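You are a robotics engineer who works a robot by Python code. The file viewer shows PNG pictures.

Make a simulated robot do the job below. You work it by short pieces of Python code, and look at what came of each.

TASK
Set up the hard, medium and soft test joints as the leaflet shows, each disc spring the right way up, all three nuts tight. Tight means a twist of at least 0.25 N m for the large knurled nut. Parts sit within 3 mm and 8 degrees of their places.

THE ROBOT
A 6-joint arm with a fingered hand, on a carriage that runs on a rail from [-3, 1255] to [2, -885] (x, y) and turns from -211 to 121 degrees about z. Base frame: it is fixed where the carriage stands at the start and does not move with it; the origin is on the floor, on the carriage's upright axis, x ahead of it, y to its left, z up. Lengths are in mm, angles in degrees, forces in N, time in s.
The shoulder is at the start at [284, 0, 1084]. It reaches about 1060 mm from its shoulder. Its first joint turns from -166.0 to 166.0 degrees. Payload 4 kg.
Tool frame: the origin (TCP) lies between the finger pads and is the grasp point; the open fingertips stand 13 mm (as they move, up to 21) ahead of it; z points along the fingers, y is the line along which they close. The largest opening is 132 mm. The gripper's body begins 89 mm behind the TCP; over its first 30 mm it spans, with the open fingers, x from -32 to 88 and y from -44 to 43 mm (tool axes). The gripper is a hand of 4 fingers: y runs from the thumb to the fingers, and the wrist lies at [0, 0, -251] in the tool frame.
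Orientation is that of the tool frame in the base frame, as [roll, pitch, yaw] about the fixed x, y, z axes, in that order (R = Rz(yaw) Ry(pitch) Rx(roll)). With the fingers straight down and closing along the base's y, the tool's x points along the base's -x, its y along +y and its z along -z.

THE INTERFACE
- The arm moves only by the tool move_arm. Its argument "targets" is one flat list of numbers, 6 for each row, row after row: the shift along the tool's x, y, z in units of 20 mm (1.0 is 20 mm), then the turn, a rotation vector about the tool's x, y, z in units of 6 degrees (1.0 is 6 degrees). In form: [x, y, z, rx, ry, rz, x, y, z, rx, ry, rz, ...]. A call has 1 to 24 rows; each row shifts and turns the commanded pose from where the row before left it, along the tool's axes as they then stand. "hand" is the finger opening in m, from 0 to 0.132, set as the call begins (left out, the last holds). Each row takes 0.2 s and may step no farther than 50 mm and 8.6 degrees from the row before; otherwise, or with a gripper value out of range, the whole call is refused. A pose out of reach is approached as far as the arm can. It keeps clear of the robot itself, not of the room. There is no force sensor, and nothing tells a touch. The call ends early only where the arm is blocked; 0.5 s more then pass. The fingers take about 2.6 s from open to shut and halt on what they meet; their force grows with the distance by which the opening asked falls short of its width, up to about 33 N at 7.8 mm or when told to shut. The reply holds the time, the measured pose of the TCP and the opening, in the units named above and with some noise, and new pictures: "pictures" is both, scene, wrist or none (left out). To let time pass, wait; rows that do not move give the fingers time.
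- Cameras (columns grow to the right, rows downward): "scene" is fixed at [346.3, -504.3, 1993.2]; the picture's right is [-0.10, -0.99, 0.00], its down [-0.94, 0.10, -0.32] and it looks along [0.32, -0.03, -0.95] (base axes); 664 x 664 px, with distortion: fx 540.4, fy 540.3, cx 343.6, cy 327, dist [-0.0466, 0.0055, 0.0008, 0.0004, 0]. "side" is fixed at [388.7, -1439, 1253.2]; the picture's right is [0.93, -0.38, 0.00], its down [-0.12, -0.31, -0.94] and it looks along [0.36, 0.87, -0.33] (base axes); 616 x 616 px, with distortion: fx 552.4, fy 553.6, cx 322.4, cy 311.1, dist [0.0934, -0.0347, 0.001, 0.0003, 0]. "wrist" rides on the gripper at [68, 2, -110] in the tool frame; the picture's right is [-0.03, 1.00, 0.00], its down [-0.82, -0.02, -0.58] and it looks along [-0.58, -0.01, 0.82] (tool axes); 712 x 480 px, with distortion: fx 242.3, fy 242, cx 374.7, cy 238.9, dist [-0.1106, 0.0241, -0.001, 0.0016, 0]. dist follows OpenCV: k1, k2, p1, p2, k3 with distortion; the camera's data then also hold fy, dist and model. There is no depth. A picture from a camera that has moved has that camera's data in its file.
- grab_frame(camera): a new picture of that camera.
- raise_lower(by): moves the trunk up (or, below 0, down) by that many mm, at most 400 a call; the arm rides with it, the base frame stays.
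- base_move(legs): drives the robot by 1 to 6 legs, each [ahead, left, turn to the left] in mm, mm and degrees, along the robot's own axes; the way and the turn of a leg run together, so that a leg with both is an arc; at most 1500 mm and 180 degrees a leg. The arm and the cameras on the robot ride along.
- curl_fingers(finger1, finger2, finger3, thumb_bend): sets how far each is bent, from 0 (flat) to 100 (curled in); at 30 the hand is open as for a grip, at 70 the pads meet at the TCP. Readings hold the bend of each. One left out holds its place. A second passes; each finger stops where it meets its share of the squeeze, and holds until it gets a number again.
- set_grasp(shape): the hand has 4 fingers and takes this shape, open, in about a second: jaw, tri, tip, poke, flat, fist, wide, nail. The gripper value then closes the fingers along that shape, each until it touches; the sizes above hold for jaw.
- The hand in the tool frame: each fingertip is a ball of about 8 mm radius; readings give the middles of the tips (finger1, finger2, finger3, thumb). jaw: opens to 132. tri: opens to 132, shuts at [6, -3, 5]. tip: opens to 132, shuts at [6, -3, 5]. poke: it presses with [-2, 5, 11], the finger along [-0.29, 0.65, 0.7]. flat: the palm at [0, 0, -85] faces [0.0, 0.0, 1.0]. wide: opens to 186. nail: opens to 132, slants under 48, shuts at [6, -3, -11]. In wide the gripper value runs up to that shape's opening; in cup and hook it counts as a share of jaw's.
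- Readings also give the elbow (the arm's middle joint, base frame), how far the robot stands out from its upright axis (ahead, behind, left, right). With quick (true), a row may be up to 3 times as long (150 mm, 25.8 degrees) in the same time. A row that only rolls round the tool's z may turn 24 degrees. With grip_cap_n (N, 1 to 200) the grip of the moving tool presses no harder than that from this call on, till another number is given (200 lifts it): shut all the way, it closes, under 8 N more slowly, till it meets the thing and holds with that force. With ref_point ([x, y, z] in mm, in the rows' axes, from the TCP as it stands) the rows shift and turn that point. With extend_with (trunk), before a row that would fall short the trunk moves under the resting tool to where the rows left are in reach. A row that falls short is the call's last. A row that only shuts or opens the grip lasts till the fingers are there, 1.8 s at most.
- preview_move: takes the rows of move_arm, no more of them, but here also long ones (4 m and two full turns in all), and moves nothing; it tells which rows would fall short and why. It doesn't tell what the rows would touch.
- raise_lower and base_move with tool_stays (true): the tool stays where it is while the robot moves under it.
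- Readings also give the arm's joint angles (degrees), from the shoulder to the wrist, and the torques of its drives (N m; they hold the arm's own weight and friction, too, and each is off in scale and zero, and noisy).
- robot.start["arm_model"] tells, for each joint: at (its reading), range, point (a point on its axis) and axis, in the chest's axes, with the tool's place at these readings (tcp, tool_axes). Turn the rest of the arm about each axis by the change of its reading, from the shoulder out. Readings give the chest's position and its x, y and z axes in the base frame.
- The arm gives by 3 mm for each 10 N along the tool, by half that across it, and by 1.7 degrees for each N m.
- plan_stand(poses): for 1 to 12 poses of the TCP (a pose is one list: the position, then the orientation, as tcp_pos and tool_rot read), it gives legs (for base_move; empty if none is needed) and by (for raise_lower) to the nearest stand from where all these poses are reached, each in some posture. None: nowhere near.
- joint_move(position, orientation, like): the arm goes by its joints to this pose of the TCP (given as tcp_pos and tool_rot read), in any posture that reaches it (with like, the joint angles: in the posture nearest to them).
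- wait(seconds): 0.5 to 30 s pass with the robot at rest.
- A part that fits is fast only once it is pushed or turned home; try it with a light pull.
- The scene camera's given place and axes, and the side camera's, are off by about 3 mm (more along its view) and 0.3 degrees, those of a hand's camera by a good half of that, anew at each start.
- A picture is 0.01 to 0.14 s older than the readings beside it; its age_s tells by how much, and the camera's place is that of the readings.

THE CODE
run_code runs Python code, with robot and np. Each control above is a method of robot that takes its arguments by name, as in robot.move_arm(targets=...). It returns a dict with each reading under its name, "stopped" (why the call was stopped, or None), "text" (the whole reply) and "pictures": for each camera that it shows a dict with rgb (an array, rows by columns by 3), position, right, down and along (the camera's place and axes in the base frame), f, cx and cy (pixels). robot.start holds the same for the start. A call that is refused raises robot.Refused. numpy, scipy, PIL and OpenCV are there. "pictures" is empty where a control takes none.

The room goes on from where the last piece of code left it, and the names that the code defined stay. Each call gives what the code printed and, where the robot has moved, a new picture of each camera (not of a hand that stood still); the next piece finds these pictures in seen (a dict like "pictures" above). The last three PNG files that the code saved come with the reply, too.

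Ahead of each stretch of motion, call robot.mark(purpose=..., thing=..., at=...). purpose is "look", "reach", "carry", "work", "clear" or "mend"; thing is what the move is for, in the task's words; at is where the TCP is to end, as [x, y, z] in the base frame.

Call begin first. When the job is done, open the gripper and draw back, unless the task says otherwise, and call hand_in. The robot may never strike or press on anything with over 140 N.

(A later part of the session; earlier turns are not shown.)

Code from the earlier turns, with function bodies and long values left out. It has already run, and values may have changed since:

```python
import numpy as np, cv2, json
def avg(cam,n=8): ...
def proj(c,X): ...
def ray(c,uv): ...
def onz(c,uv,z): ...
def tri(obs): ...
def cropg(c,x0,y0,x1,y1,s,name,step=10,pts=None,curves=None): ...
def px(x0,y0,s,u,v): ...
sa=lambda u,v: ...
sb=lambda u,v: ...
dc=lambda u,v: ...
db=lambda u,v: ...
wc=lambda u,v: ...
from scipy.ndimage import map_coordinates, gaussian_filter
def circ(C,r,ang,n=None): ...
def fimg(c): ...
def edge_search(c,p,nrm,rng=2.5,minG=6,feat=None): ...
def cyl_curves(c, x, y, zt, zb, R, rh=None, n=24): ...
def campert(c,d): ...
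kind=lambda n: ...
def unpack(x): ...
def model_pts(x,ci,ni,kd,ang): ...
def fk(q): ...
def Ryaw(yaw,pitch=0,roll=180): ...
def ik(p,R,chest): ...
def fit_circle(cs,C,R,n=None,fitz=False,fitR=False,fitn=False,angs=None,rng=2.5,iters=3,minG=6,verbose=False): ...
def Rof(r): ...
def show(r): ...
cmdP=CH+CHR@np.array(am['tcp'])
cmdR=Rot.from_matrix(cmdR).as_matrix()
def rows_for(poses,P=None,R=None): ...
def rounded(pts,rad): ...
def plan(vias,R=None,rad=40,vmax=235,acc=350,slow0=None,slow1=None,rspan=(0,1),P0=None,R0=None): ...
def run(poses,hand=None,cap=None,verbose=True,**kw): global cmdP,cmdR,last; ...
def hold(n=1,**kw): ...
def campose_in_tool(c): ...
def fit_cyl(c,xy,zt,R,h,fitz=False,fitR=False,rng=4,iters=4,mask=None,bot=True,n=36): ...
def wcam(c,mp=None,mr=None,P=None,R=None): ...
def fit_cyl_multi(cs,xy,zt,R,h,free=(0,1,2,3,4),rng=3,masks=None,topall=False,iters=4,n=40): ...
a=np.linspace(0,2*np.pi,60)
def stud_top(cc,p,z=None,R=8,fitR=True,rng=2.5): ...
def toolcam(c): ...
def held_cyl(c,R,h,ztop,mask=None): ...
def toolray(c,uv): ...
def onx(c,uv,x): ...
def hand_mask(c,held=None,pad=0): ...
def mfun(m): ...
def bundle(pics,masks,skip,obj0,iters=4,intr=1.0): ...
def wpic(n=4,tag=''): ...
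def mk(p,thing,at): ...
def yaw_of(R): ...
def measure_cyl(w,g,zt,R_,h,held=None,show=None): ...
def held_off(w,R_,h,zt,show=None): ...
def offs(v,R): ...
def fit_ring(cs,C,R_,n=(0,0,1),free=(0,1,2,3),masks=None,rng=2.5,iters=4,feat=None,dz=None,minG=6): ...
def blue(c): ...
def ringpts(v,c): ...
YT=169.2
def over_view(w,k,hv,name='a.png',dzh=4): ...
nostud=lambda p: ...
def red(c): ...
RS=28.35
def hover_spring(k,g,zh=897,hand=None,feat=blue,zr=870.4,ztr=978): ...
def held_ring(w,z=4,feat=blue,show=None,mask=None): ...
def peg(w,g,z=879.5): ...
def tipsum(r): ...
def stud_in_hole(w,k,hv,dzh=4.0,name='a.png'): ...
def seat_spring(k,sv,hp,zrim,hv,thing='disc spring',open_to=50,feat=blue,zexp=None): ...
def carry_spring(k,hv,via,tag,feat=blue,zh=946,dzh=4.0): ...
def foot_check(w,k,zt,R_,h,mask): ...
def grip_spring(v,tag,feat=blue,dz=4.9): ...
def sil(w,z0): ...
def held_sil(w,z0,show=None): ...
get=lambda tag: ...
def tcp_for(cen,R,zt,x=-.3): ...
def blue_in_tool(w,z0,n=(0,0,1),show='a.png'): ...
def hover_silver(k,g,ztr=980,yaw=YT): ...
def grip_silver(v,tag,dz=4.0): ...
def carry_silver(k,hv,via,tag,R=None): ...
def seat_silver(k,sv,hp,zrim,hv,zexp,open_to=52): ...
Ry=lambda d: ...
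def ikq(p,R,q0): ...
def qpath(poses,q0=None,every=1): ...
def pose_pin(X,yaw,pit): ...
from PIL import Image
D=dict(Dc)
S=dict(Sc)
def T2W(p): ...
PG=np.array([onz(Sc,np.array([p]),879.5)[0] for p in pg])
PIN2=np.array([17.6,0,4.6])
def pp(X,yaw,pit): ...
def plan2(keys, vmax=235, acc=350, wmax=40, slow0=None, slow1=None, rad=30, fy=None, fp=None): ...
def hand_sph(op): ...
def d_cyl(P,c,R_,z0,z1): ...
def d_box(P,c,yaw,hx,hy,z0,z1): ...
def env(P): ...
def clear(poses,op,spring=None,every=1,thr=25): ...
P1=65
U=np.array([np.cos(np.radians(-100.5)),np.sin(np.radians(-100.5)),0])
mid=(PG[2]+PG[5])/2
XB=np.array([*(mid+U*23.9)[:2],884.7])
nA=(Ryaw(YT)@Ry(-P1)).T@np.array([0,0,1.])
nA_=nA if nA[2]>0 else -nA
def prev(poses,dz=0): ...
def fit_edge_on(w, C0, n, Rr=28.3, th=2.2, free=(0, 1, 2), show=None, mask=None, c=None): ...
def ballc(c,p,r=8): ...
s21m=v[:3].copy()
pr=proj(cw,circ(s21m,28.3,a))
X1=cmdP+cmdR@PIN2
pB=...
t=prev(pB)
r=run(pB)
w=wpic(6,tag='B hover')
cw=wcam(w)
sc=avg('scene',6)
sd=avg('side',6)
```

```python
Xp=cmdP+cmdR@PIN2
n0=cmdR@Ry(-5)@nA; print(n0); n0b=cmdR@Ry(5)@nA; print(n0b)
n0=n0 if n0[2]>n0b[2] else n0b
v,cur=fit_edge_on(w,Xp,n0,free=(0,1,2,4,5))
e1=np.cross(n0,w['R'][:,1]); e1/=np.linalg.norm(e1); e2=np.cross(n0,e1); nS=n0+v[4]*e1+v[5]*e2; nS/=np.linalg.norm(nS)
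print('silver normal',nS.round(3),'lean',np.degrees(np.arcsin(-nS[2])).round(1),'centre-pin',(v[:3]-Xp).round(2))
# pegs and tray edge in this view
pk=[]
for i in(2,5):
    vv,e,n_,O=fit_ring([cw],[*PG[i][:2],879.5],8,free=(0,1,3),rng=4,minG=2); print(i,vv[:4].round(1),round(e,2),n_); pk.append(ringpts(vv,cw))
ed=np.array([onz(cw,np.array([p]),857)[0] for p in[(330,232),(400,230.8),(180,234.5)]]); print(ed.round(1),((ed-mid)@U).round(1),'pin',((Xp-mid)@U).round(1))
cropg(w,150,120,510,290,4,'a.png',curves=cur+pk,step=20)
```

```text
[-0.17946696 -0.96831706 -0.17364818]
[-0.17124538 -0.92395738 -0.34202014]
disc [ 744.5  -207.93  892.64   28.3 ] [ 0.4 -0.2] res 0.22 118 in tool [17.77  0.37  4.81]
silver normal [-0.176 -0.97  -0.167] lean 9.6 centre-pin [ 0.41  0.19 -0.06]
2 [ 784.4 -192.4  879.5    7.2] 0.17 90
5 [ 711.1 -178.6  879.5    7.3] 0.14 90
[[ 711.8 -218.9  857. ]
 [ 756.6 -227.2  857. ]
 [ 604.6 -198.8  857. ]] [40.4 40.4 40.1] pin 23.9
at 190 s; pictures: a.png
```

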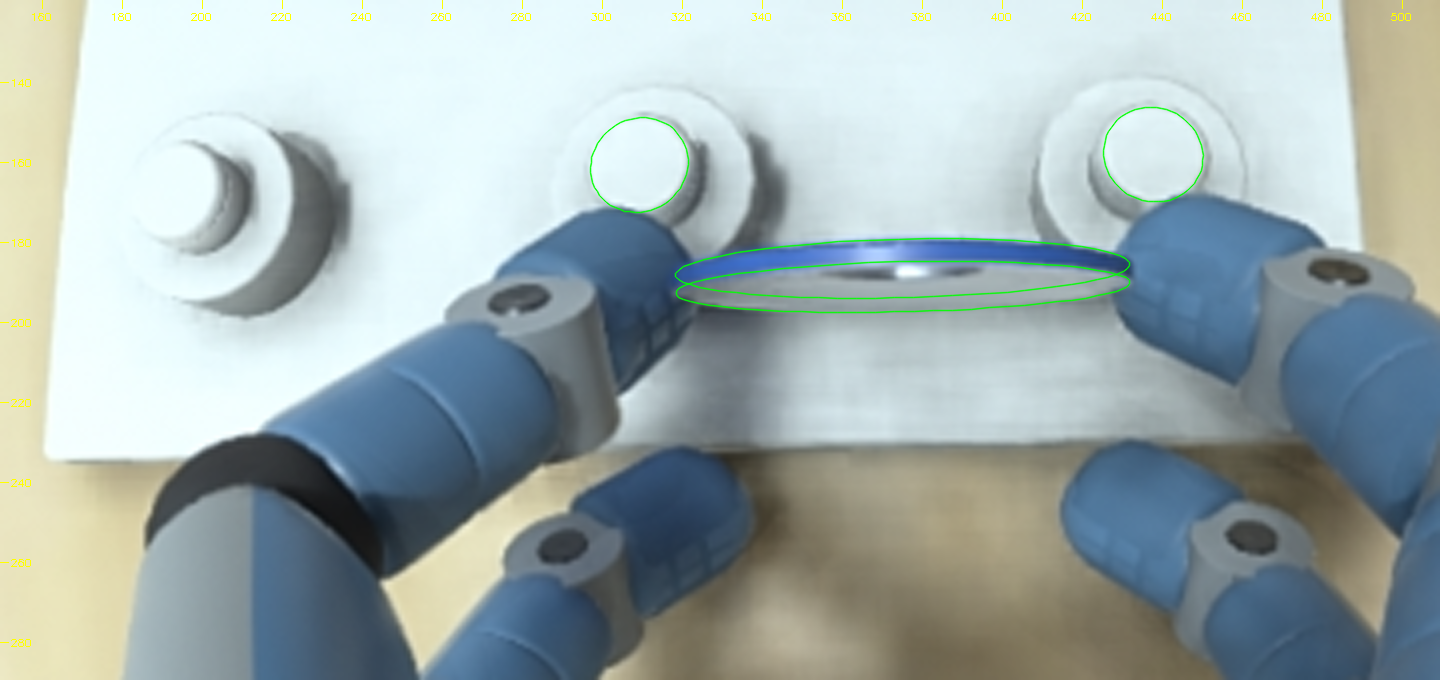

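```python
ims=[]
for tag in('A hover','A down','A lifted'):
    ww=get(tag); c_=wcam(ww); d=c_['position']-s21m; d[2]=0; d/=np.linalg.norm(d); a0=np.arctan2(d[1],d[0]); an=a0+np.linspace(-.9,.9,25)
    zs=np.arange(855,859.6,.1); sc_=[]
    g=cv2.cvtColor(ww['rgb'],cv2.COLOR_RGB2GRAY).astype(float)
    for z in zs:
        p0=proj(c_,circ([*s21m[:2],z-.3],16,an)); p1=proj(c_,circ([*s21m[:2],z+.3],16,an))
        sc_.append((map_coordinates(g,[p0[:,1],p0[:,0]],order=1)-map_coordinates(g,[p1[:,1],p1[:,0]],order=1)).mean())
    z=zs[np.argmax(sc_)]; print(tag,z.round(2),round(max(sc_),1))
    ims.append(cropg(ww,320,int(proj(c_,circ([*s21m[:2],z],16,an))[:,1].min())-35,440,int(proj(c_,circ([*s21m[:2],z],16,an))[:,1].min())+25,6,None,curves=[proj(c_,circ([*s21m[:2],z],16,an))],step=10))
Image.fromarray(np.vstack(ims)).save('a.png')
```

```text
A hover 855.2 26.1
A down 856.9 60.7
A lifted 859.4 36.2
at 190 s; pictures: a.png
```

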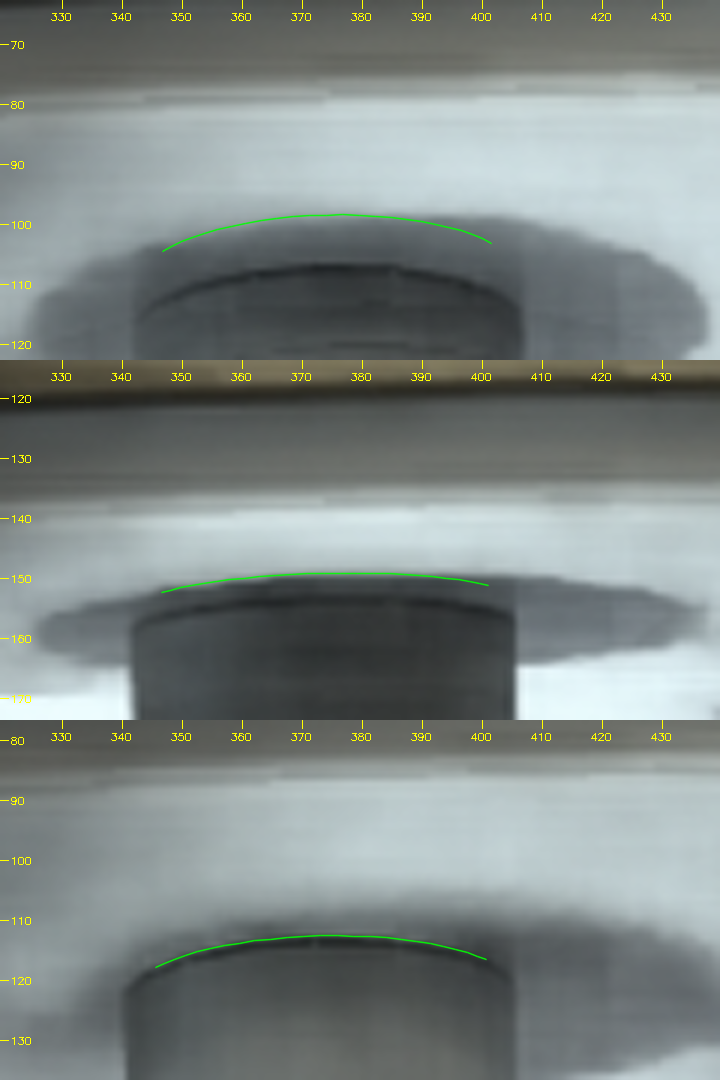

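```python
ims=[]
for tag in('A hover','A down'):
    ww=get(tag); g=cv2.cvtColor(ww['rgb'],cv2.COLOR_RGB2GRAY).astype(float)
    y0=50 if tag=='A hover' else 108
    print(tag,[(y,int(g[y,373:380].mean())) for y in range(y0,y0+62 if tag=='A hover' else y0+50)])
    ims.append(cropg(ww,330,y0,430,y0+62,8,None,step=5))
Image.fromarray(np.vstack(ims)).save('a.png')
```

```text
A hover [(50, 120), (51, 118), (52, 115), (53, 110), (54, 104), (55, 94), (56, 84), (57, 76), (58, 69), (59, 51), (60, 43), (61, 56), (62, 77), (63, 82), (64, 88), (65, 91), (66, 94), (67, 97), (68, 99), (69, 102), (70, 104), (71, 104), (72, 99), (73, 104), (74, 104), (75, 117), (76, 139), (77, 148), (78, 155), (79, 174), (80, 196), (81, 202), (82, 206), (83, 199), (84, 202), (85, 202), (86, 202), (87, 204), (88, 202), (89, 203), (90, 206), (91, 205), (92, 205), (93, 201), (94, 202), (95, 198), (96, 190), (97, 181), (98, 164), (99, 137), (100, 117), (101, 104), (102, 97), (103, 91), (104, 83), (105, 81), (106, 79), (107, 41), (108, 43), (109, 52), (110, 55), (111, 56)]
A down [(108, 136), (109, 134), (110, 133), (111, 134), (112, 132), (113, 126), (114, 115), (115, 107), (116, 102), (117, 80), (118, 54), (119, 44), (120, 54), (121, 71), (122, 83), (123, 85), (124, 89), (125, 92), (126, 94), (127, 97), (128, 100), (129, 104), (130, 107), (131, 108), (132, 111), (133, 111), (134, 120), (135, 138), (136, 161), (137, 167), (138, 184), (139, 213), (140, 222), (141, 218), (142, 215), (143, 214), (144, 212), (145, 204), (146, 197), (147, 192), (148, 181), (149, 145), (150, 85), (151, 67), (152, 63), (153, 47), (154, 45), (155, 54), (156, 53), (157, 52)]
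at 190 s; pictures: a.png
```

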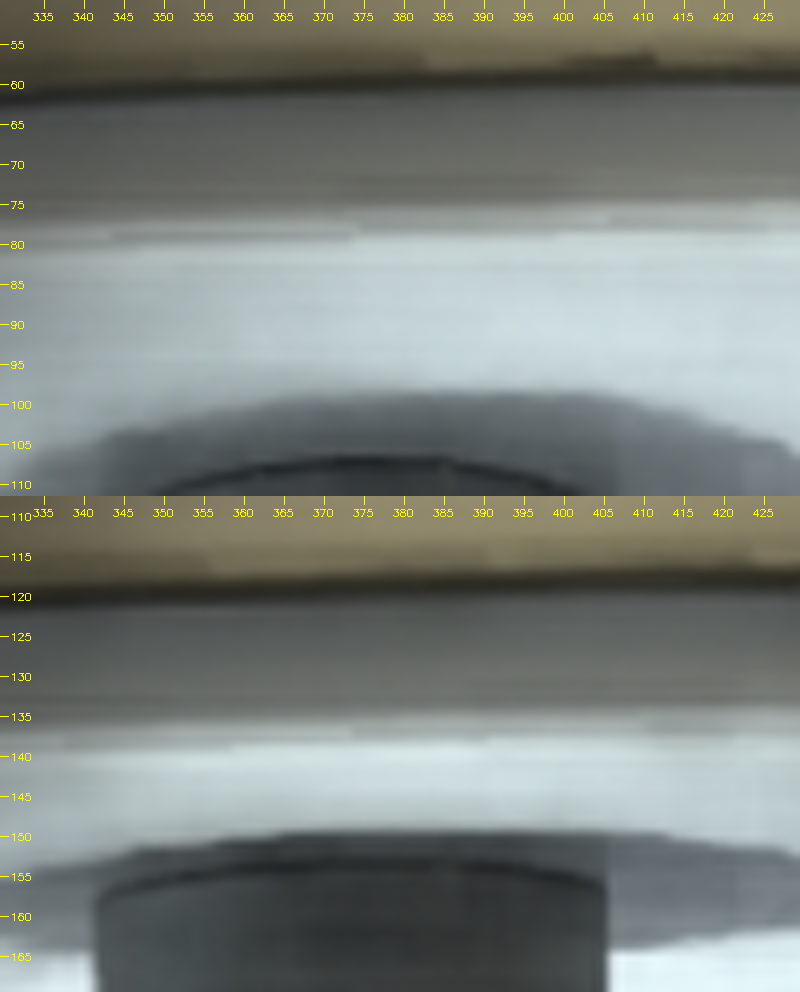

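```python
c1=wcam(get('A hover')); c2=wcam(get('A down'))
ax=np.array([np.cos(np.radians(-10.8)),np.sin(np.radians(-10.8)),0])
def line2(c,uv):
    p=c['position']; q=onz(c,np.array([uv]),850)[0]; return np.array([(p-s21m)@ax,p[2]]),np.array([(q-p)@ax,q[2]-p[2]])
for nm,y1,y2 in(('bottom',60,119),('bevel low',75.3,135),('top',79,138.3),('pedestal',107,153.3)):
    p,d=line2(c1,(376,y1)); q,e=line2(c2,(376,y2)); t=np.linalg.solve(np.c_[d,-e],q-p); print(nm,(p+t[0]*d).round(2))
    for u in((-40,-39) if nm!='pedestal' else(-16,)): print('   at',u,round(p[1]+d[1]*(u-p[0])/d[0],2),round(q[1]+e[1]*(u-q[0])/e[0],2))
ed=np.array([onz(cw,np.array([p]),858.5)[0] for p in[(330,232),(400,230.8),(180,234.5)]]); print(((ed-mid)@U).round(1))
```

```text
bottom [-39.06 851.14]
   at -40 851.64 851.43
   at -39 851.11 851.12
bevel low [-39.85 856.66]
   at -40 856.73 856.7
   at -39 856.26 856.46
top [-39.24 857.62]
   at -40 857.96 857.79
   at -39 857.51 857.56
pedestal [-15.06 858.58]
   at -16 858.9 858.73
[40.6 40.6 40.3]
at 190 s; pictures: none, as the robot has not moved
```

```python
lat=np.array([-U[1],U[0],0]); l0=(Xp-mid)@lat
def arc(phi):
    uf=np.interp(phi,[9.6,30,86],[19.2,22.3,23.6]); f=np.radians(phi)
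    X=np.array([*(mid+U*(uf+28.35*np.sin(f))+lat*l0)[:2],858.3+28.35*np.cos(f)+1.1*np.sin(f)-0.5])
    p=np.interp(phi,[9.6,16,30,50,70,86],[40,39.7,35,24,9.5,-4]); return pp(X,79.5,p)
ps=[pp(Xp-[0,0,3.2],79.5,40),pp(Xp-[0,0,6.1],79.5,40)]+[arc(f) for f in(12.5,18,25,32,39,45.5,50)]
clear(ps,50,thr=6)
mk('work','disc spring',arc(86)[0])
r=run(ps); print(tipsum(r))
w=wpic(6,tag='B half'); cw=wcam(w); Xq=cmdP+cmdR@PIN2
f=np.radians(50); n0=U*np.cos(f)-np.array([0,0,1])*np.sin(f)
v,cur=fit_edge_on(w,Xq,n0,free=(0,1,2,4,5),mask=mfun(hand_mask(w,pad=-2)))
cropg(w,270,110,490,270,6,'a.png',curves=cur,step=20)
```

```text
0 [ 744. -208.  890.] [(np.float64(5.7), 'table', 'far0')]
1 [ 744. -208.  887.] [(np.float64(2.8), 'table', 'far0')]
2 [ 744. -210.  886.] [(np.float64(2.0), 'table', 'far0')]
3 [ 743. -213.  885.] [(np.float64(1.8), 'table', 'far0')]
4 [ 742. -218.  884.] [(np.float64(1.8), 'table', 'far0')]
5 [ 742. -221.  882.] [(np.float64(1.7), 'table', 'far0')]
6 [ 741. -224.  881.] [(np.float64(1.8), 'table', 'far0')]
7 [ 741. -227.  878.] [(np.float64(1.7), 'table', 'far0')]
8 [ 740. -228.  877.] [(np.float64(1.6), 'table', 'far0')]
t 192.4 n 9 cmd [ 737.1 -246.   873.9] err [-0.4 -0.8 -0.9] [-0.12 -0.07 -0.34] w 49.5 tau [0.03, -19.01, -0.14, -8.2, 0.19, 0.17, -0.08] 
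near 51.9 far 47.8 w 49.5 bend [54.0, 56.0, 56.0, 55.0]
disc [ 740.7  -229.71  880.67   28.3 ] [ 5.5 -2.3] res 0.24 75 in tool [18.    0.61  0.61]
at 192 s; pictures: scene, wrist, side, a.png
```

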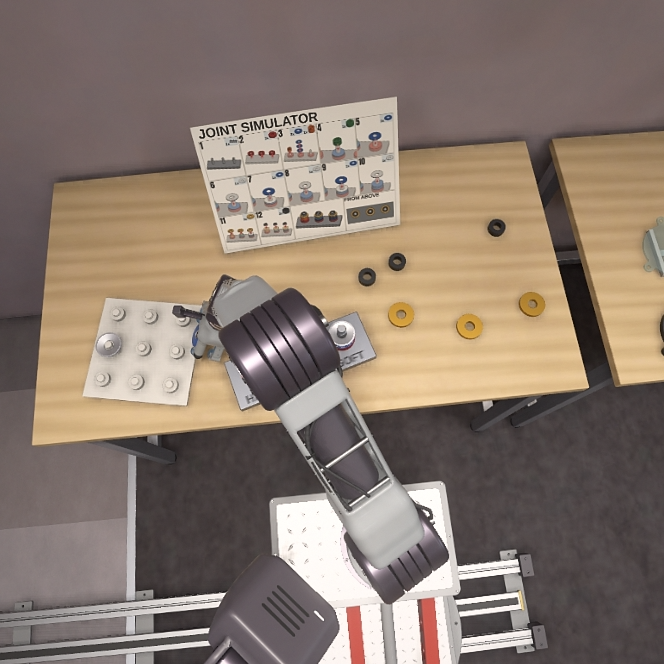

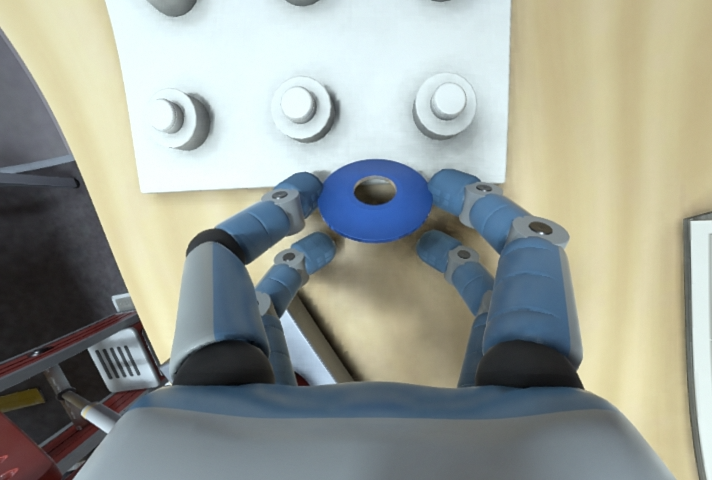

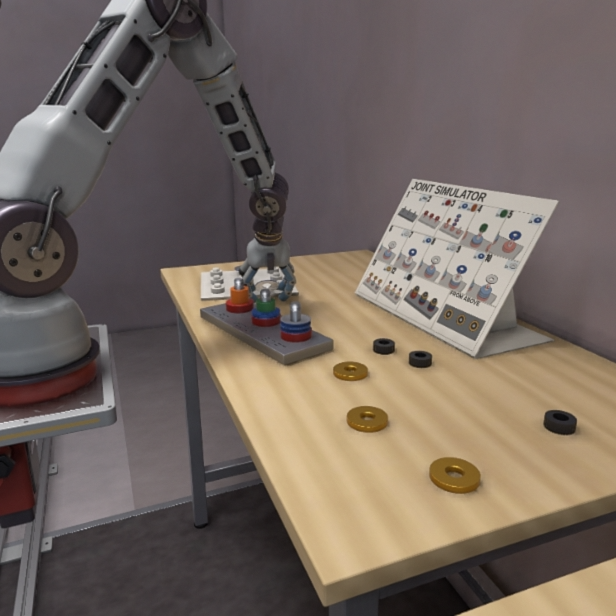

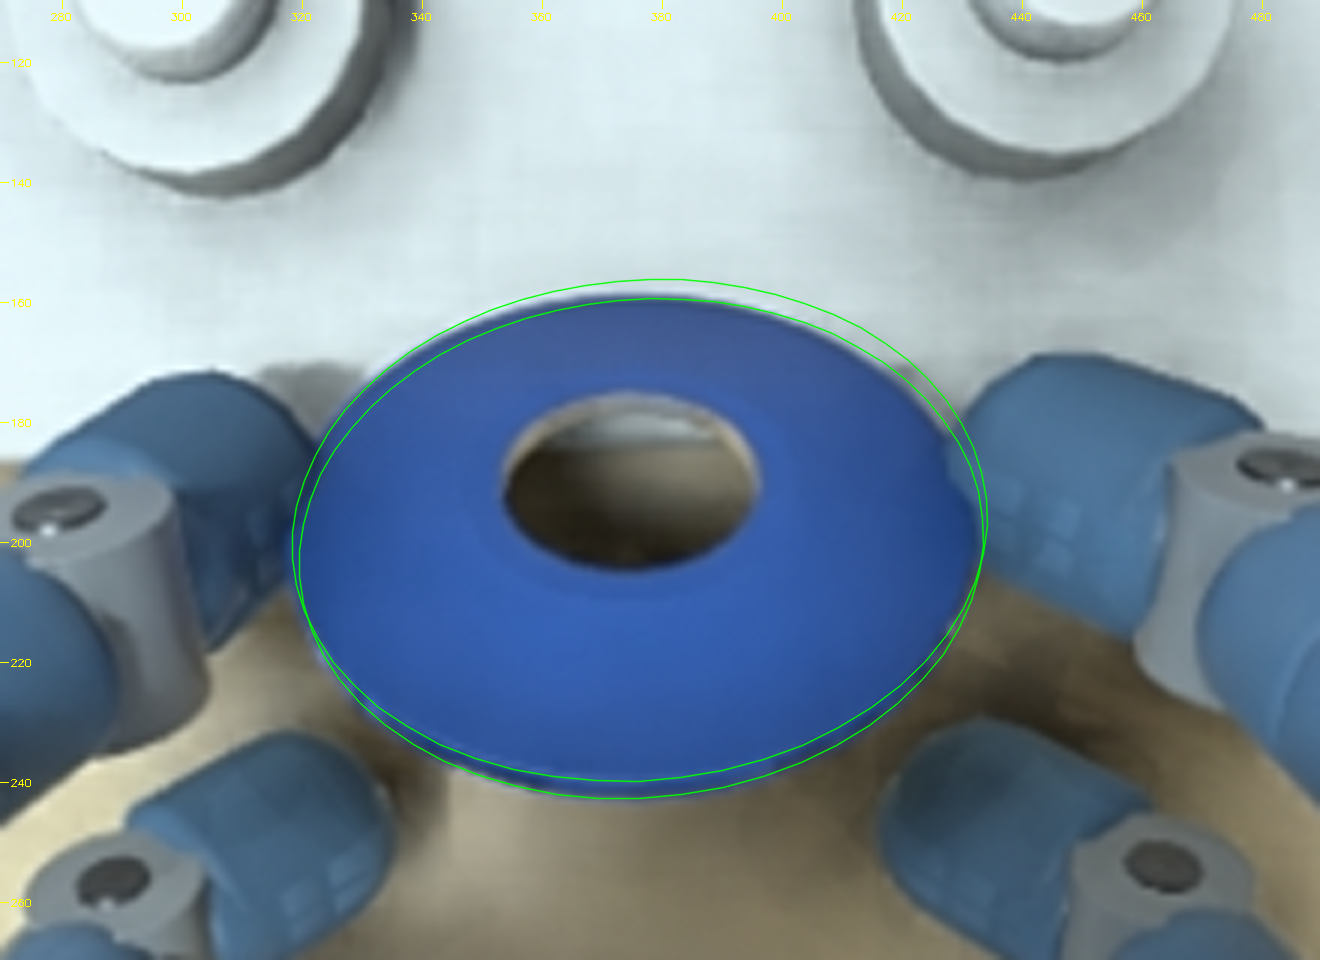

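```python
def fit_blue(w,C0,n0,show='a.png',box=(270,110,490,270)):
    cw=wcam(w); mm=mfun(hand_mask(w,pad=-2)); n0=np.array(n0,float)
    v,e,n_,O=fit_ring([cw],C0,28.55,n=n0,free=(0,1,2,4,5),masks=[mm],feat=blue,rng=5,iters=6)
    v,e,n_,O=fit_ring([cw],v[:3],28.55,n=[v[4],v[5],1],free=(0,1,2,4,5),masks=[mm],feat=blue,rng=2)
    n=np.array([v[4],v[5],1]); n/=np.linalg.norm(n)
    print('rim',v[:3].round(2),'tilt',np.degrees(np.arccos(n[2])).round(1),n.round(3),'res',round(e,2),n_,'in tool',(w['R'].T@(v[:3]-w['P'])).round(2),(w['R'].T@n).round(3))
    if show: cropg(w,*box,6,show,curves=[ringpts(v,cw)],step=20)
    return v,n
v,n=fit_blue(w,Xq,-n0)
print('foot z',v[2]-28.35*np.hypot(*n[:2])-1.1*n[2])
```

```text
rim [ 740.02 -230.23  878.7 ] tilt 44.9 [0.139 0.692 0.708] res 0.18 75 in tool [16.61  0.03  2.15] [ 0.933  0.01  -0.36 ]
foot z 857.9085324083693
at 192 s; pictures: a.png
```

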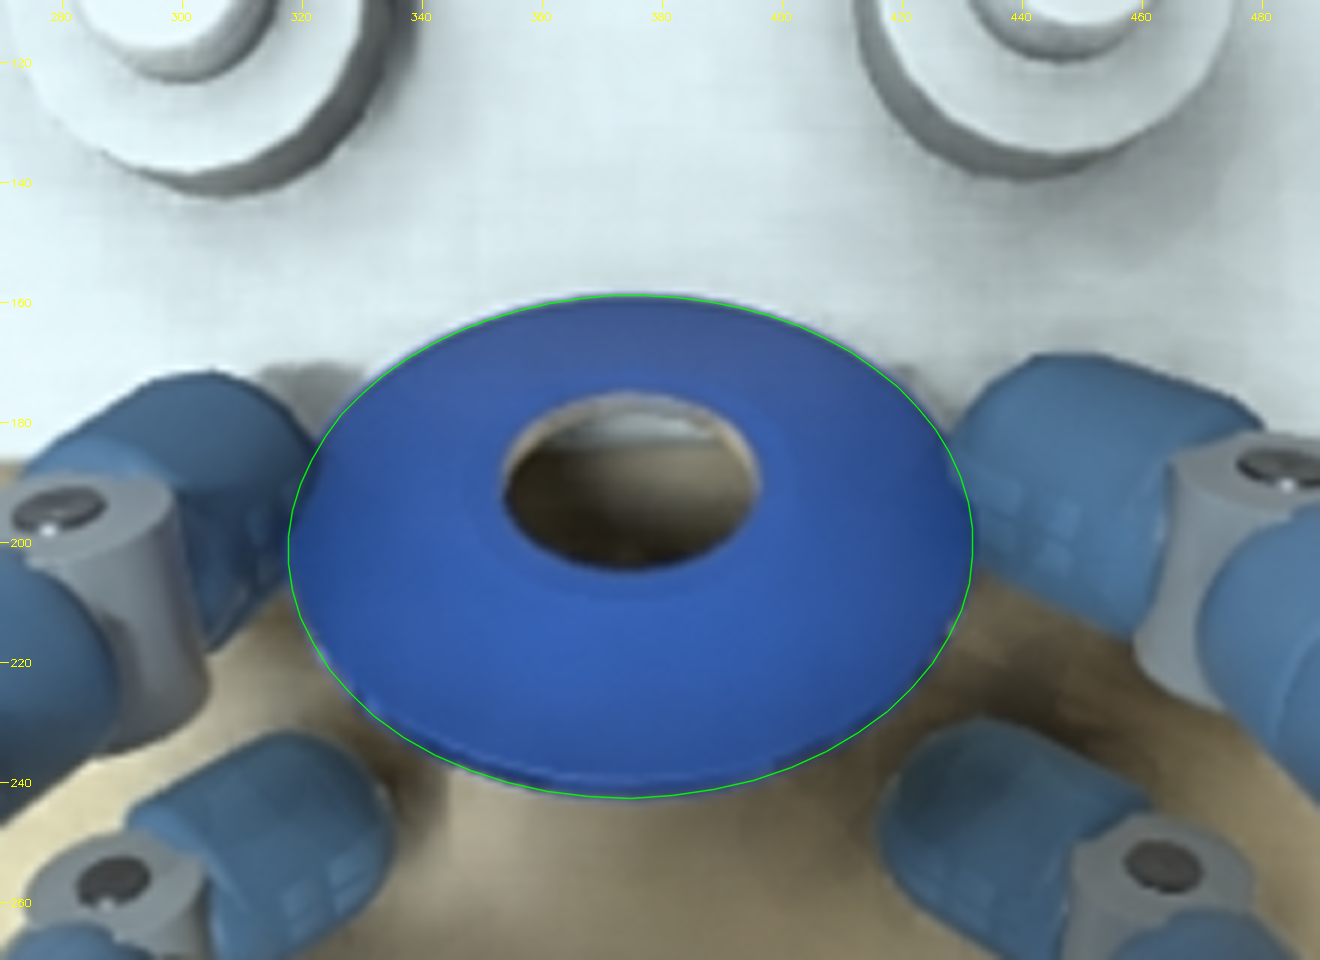

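```python
u0=(Xq-mid)@U-25.5*np.sin(np.radians(45.5))
def arc2(phi):
    uf=u0+np.interp(phi,[45.5,84],[0,2.5]); f=np.radians(phi)
    X=np.array([*(mid+U*(uf+25.5*np.sin(f))+lat*l0)[:2],858.3+25.5*np.cos(f)+1.1*np.sin(f)])
    p=np.interp(phi,[45.5,60,72,84],[24,15.5,7.5,-0.5]); return pp(X,79.5,p)
ps=[arc2(f) for f in(49,55,62,69,75.5,81,84)]; print(u0); clear(ps,50,thr=6)
r=run(ps); print(tipsum(r))
w=wpic(6,tag='B flat'); Xq=cmdP+cmdR@PIN2
v,n=fit_blue(w,Xq+U*3,[-U[0]*.1,-U[1]*.1,1])
print('foot z',v[2]-28.35*np.hypot(*n[:2])-1.1*n[2],'u',(v[:3]-mid)@U)
```

```text
26.29375922327712
0 [ 740. -230.  876.] [(np.float64(1.7), 'table', 'far0')]
1 [ 740. -232.  874.] [(np.float64(1.8), 'table', 'far0')]
2 [ 739. -234.  871.] [(np.float64(1.8), 'table', 'far0')]
3 [ 739. -235.  868.] [(np.float64(1.9), 'table', 'far0')]
4 [ 739. -237.  866.] [(np.float64(1.9), 'table', 'far0')]
5 [ 739. -238.  863.] [(np.float64(1.8), 'table', 'far0')]
6 [ 739. -238.  862.] [(np.float64(1.5), 'table', 'near0')]
t 194.3 n 7 cmd [ 735.4 -255.1  866.8] err [-0.1 -2.  -1.9] [ 0.02  0.1  -0.1 ] w 49.3 tau [0.66, -21.2, -0.16, -8.67, -0.06, 0.09, -0.1] 
near 52.5 far 47.8 w 49.3 bend [54.0, 56.0, 56.0, 55.0]
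rim [ 737.24 -242.51  863.68] tilt 7.4 [0.059 0.114 0.992] res 0.03 79 in tool [12.78 -0.46  3.02] [ 0.114  0.037 -0.993]
foot z 858.9519042179747 u 58.964936902804965
at 194 s; pictures: scene, wrist, side, a.png
```

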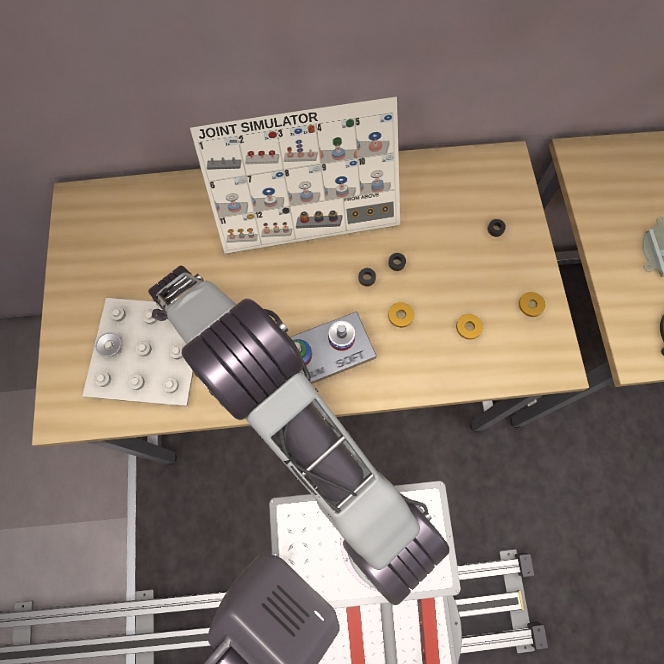

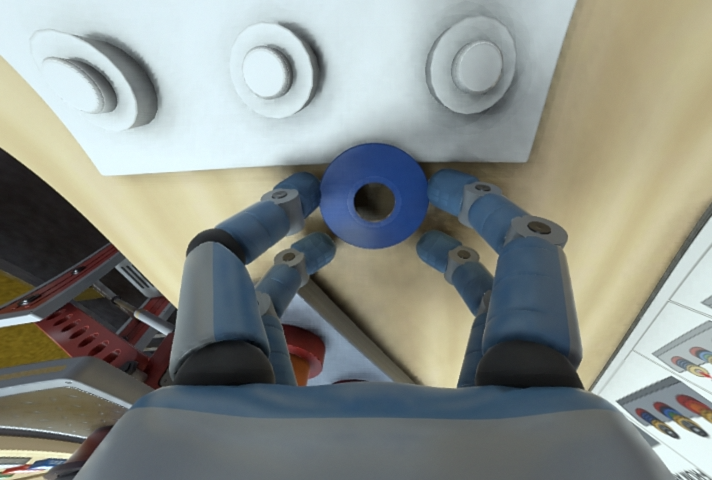

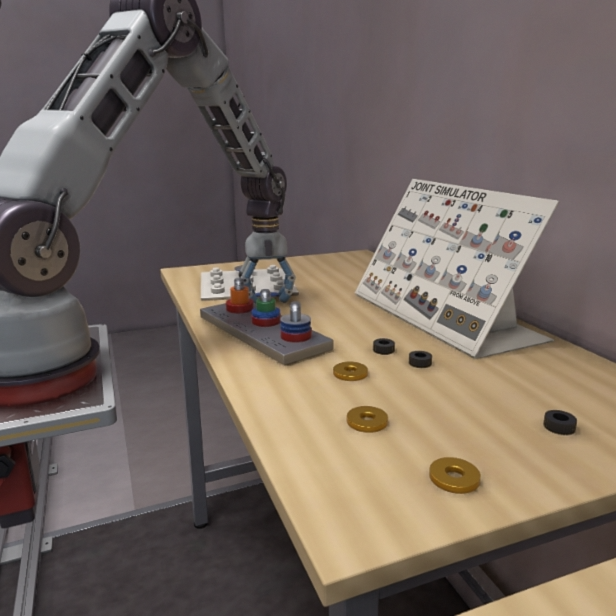

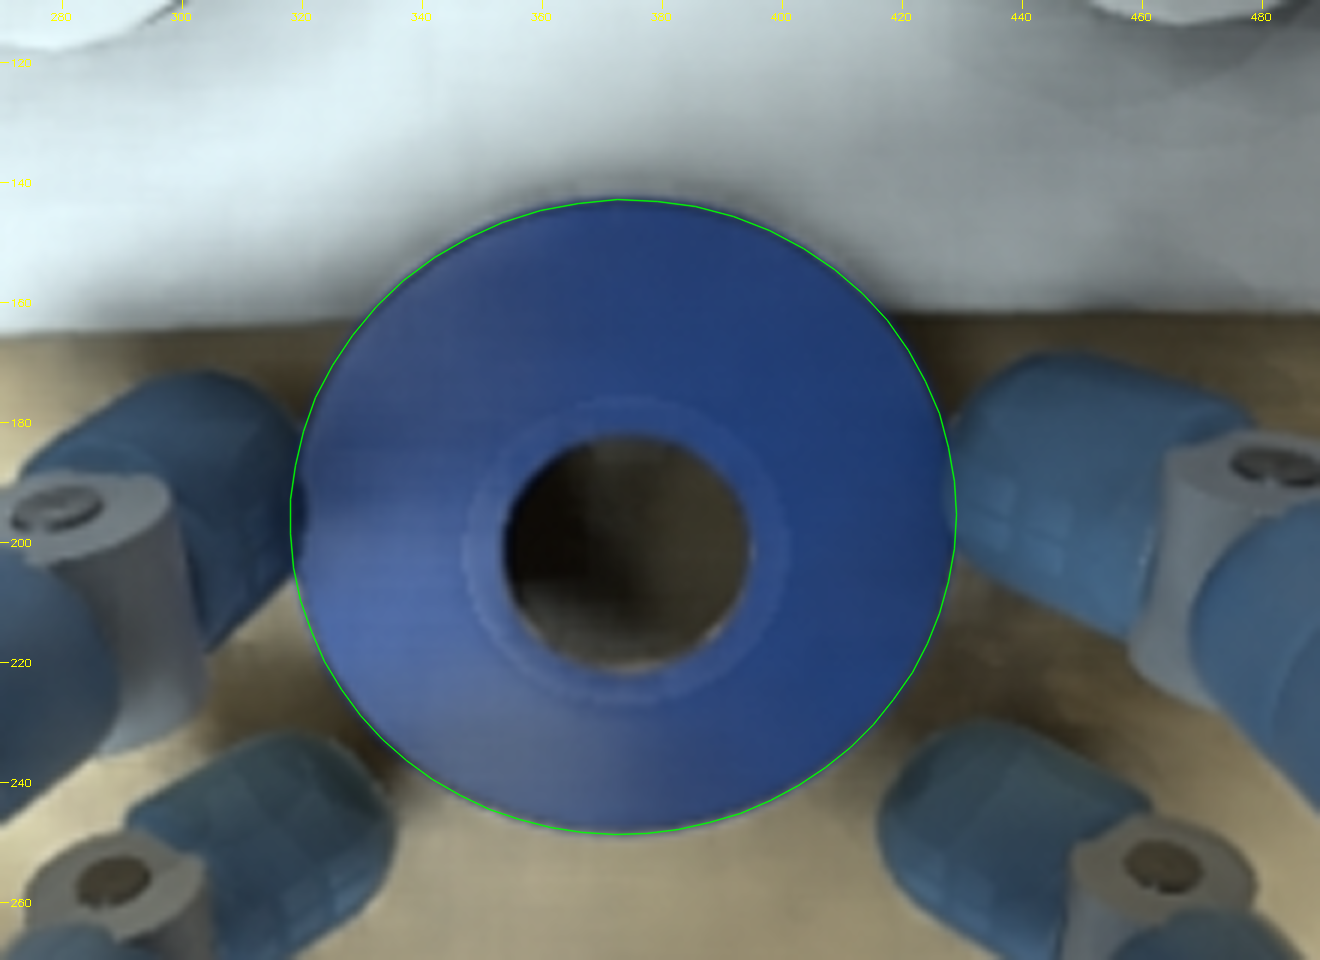

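```python
cw=wcam(w)
vp,e,n_,O=fit_ring([cw],[711.1,-178.6,878.7],7.2,free=(0,1,3),rng=4,minG=2); print('peg',vp[:4].round(2),round(e,2),n_)
assert np.linalg.norm(vp[:2]-[711.1,-178.6])<2.5
hb=np.array([13.1,-0.4,2.6]); RB=Ryaw(79.5)
t2=vp[:2]-(RB@hb)[:2]
mk('carry','disc spring',[*t2,874])
r=run(plan([[*cmdP[:2],893],[*t2,893],[*t2,885.5]],RB,rad=[12,7],vmax=120,acc=250)); print(tipsum(r))
w=wpic(2,tag='over peg'); v,n=fit_blue(w,cmdP+cmdR@hb,[0,0,1])
print('off peg',(v[:2]+3*n[:2]-vp[:2]).round(2))
```

```text
peg [ 711.68 -178.01  878.7     7.51] 0.2 90
t 196.0 n 7 cmd [ 709.7 -191.   885.5] err [-0.2 -0.5 -0.7] [ 0.   0.  -0.1] w 49.3 tau [0.6, -22.27, -0.1, -8.85, 0.12, -0.03, -0.13] 
near 51.2 far 47.8 w 49.3 bend [54.0, 56.0, 56.0, 55.0]
rim [ 711.44 -178.55  881.83] tilt 4.2 [0.044 0.057 0.997] res 0.03 77 in tool [12.53 -0.53  3.67] [ 0.064  0.033 -0.997]
off peg [-0.1  -0.36]
at 196 s; pictures: scene, wrist, side, a.png
```

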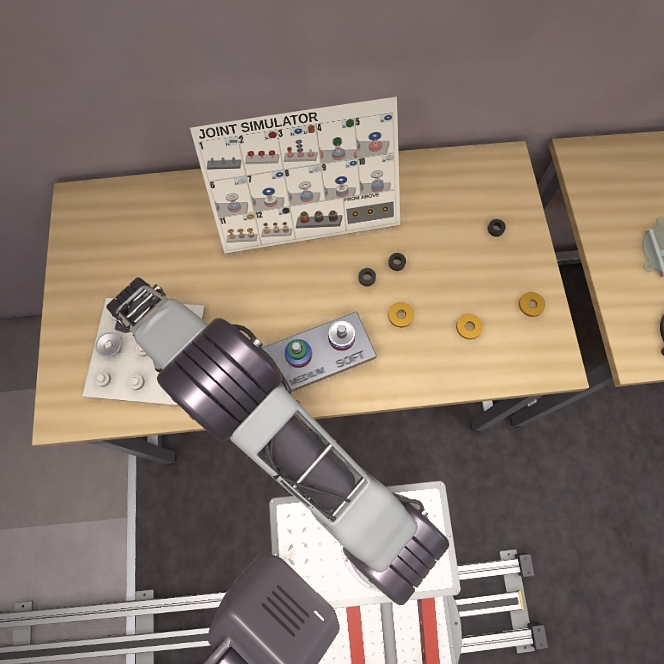

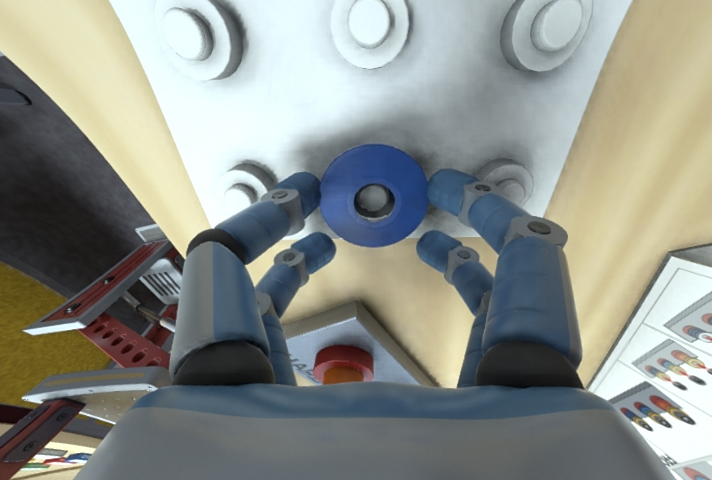

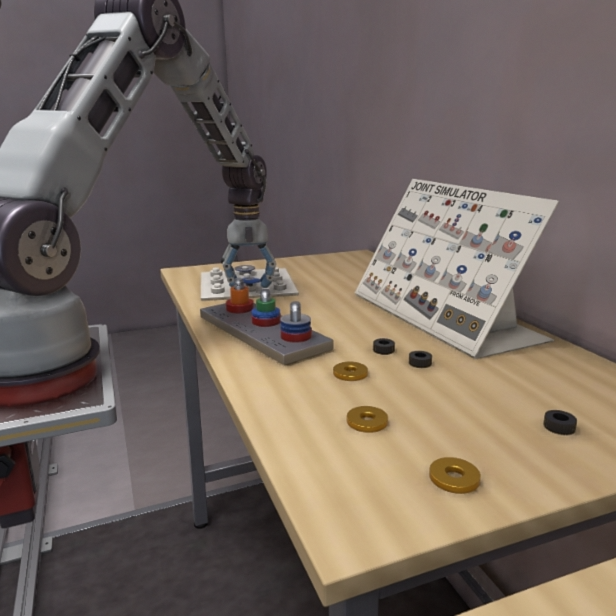

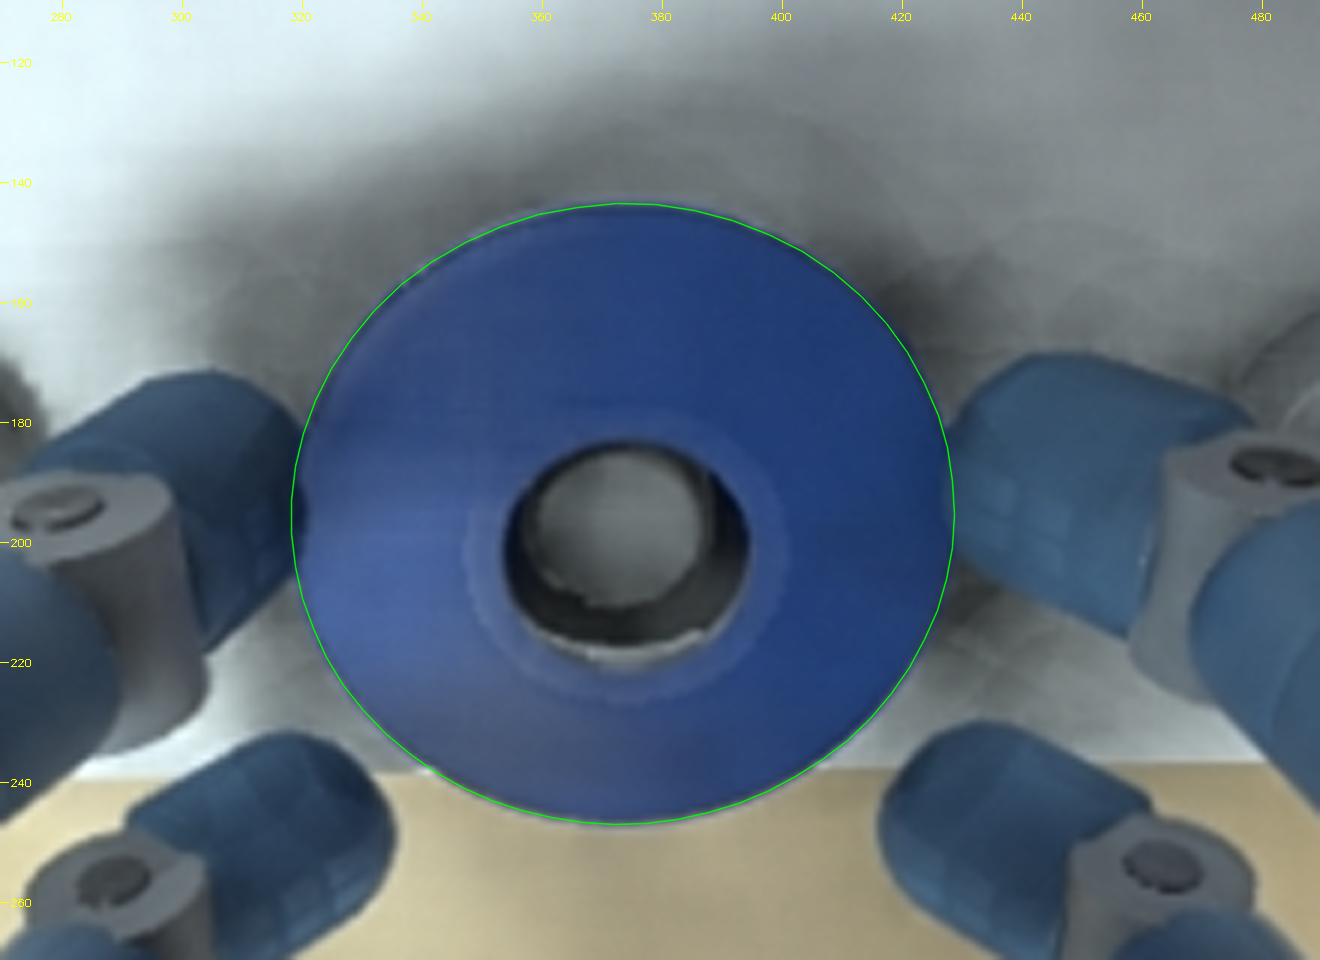

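```python
r=run(plan([[*cmdP[:2],874.8]],vmax=35)); print(tipsum(r))
r=hold(1,hand=59); print(tipsum(r))
w=wpic(4,tag='on peg'); cw=wcam(w); m=mfun(hand_mask(w,pad=-1))
v,e,n_,O=fit_ring([cw],[*vp[:2],870.5],RS,free=(0,1,2),masks=[m],feat=blue,rng=4)
v2,e2,n_,O=fit_ring([cw],v[:3],RS,free=(0,1,2,4,5),masks=[m],feat=blue,rng=2); print(v[:3].round(2),round(e,2),v2[:3].round(2),np.degrees(v2[4:]).round(1))
cropg(w,270,110,490,270,6,'a.png',curves=[ringpts(v,cw)],step=20)
```

```text
t 196.9 n 2 cmd [ 709.7 -191.   874.8] err [-0.1 -0.6 -1. ] [ 0.   0.  -0.1] w 49.3 tau [0.27, -22.64, 0.08, -9.06, 0.01, -0.01, -0.11] 
near 51.2 far 47.8 w 49.3 bend [55.0, 56.0, 56.0, 55.0]
t 198.0 n 1 cmd [ 709.7 -191.   874.8] err [ 0.  -0.5 -0.6] [ 0.   0.  -0.1] w 58.6 tau [0.25, -22.06, -0.03, -9.06, 0.01, 0.1, -0.08] 
near 59.4 far 58.3 w 58.6 bend [52.0, 53.0, 52.0, 52.0]
[ 711.55 -178.85  870.57] 0.2 [ 711.6  -178.92  870.41] [0.7 0.3]
at 198 s; pictures: scene, wrist, side, a.png
```

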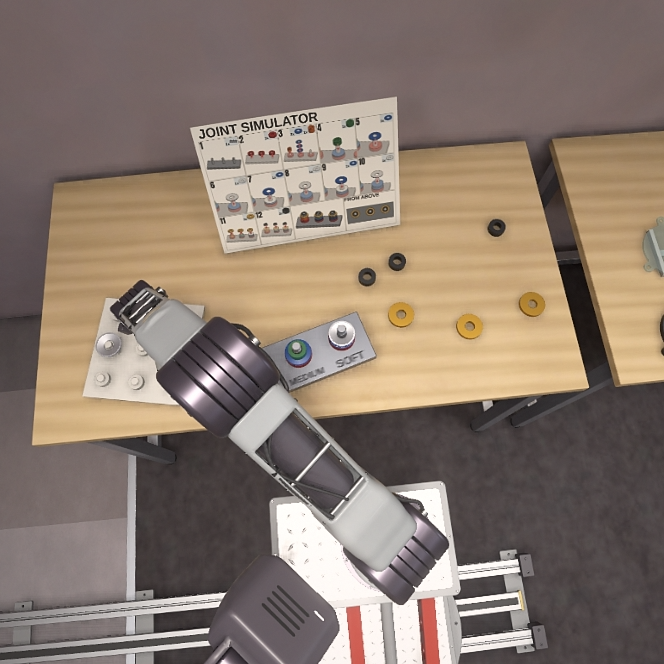

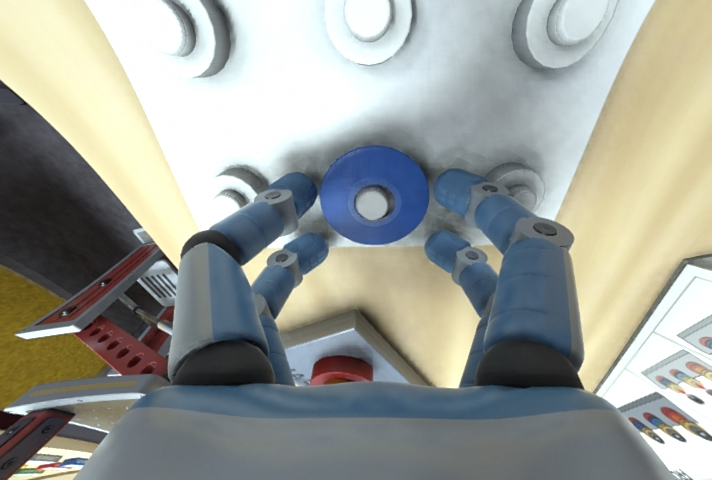

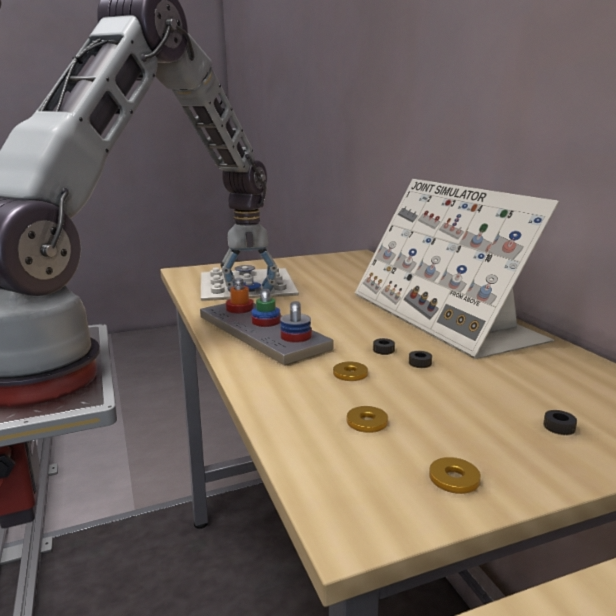

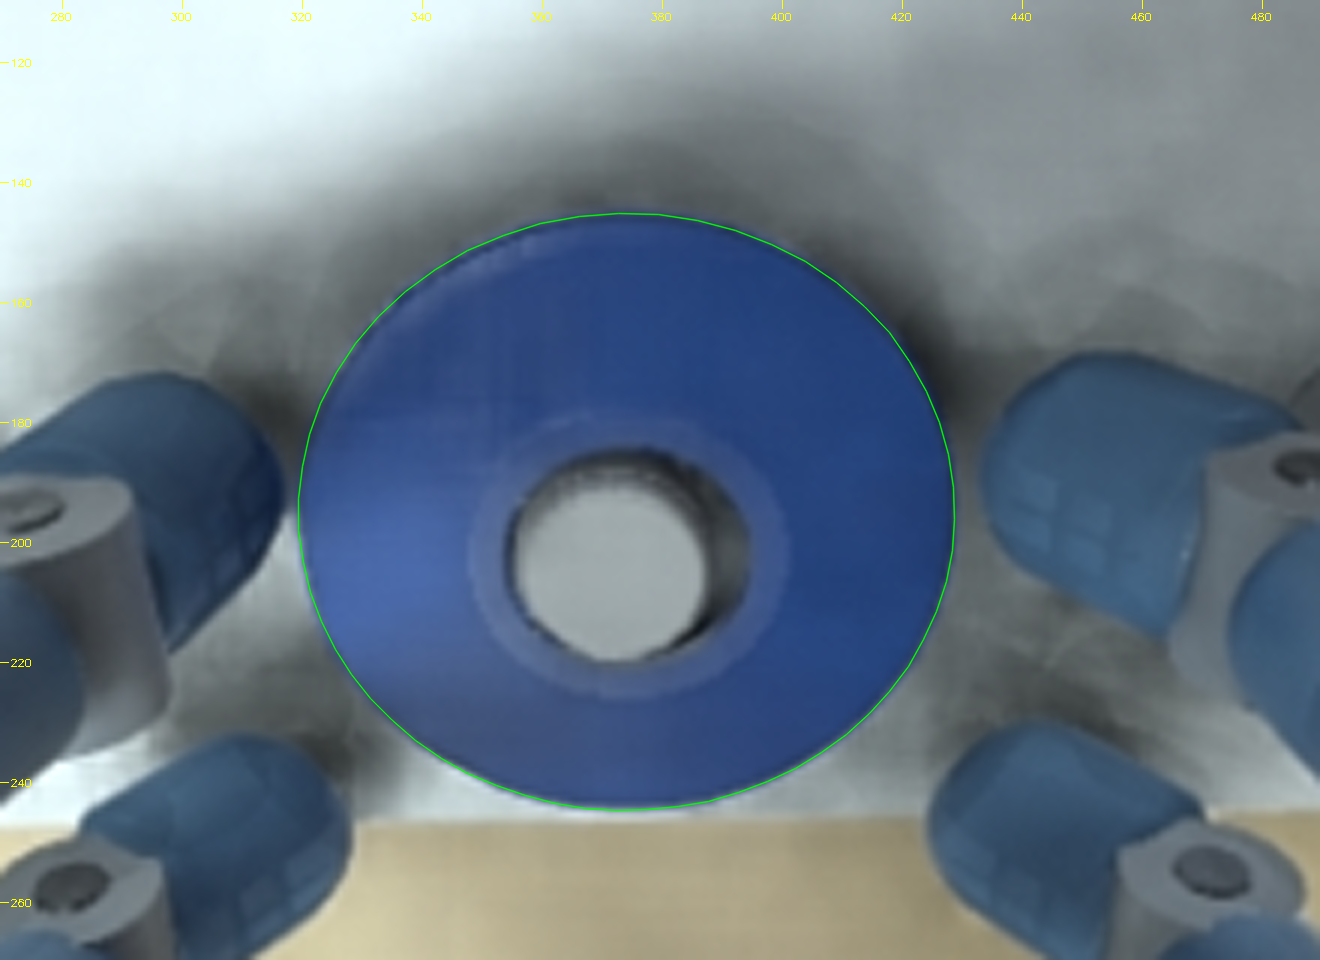

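```python
p=v[:2]-offs(np.array([.6,.1,0]),cmdR)[:2]
mk('reach','disc spring',[*p,v[2]+4.9])
r=run(plan([[*p,v[2]+4.9]],vmax=45))
r=hold(1,hand=38.5,cap=3); print(tipsum(r))
w=wpic(3,tag='s9 grip'); hv=held_ring(w,show='c.png')
```

```text
t 198.8 n 2 cmd [ 711.6 -178.2  875.5] err [-0.7 -0.1 -1.2] [ 0.   0.  -0.1] w 58.7 tau [0.0, -22.21, 0.0, -9.75, -0.03, 0.14, -0.03] 
t 199.7 n 1 cmd [ 711.6 -178.2  875.5] err [-0.6 -0.4 -1.2] [ 0.   0.  -0.1] w 44.2 tau [0.23, -22.2, 0.15, -9.23, 0.02, 0.07, -0.07] 
near 44.3 far 43.9 w 44.2 bend [57.0, 57.0, 57.0, 56.0]
held ring [ 1.    0.   -4.24] 0.14 | with tilt [ 1.22 -0.01 -4.71] [-0.7 -0. ] 0.17 n 68 w 44.2
at 200 s; pictures: scene, wrist, side, c.png
```

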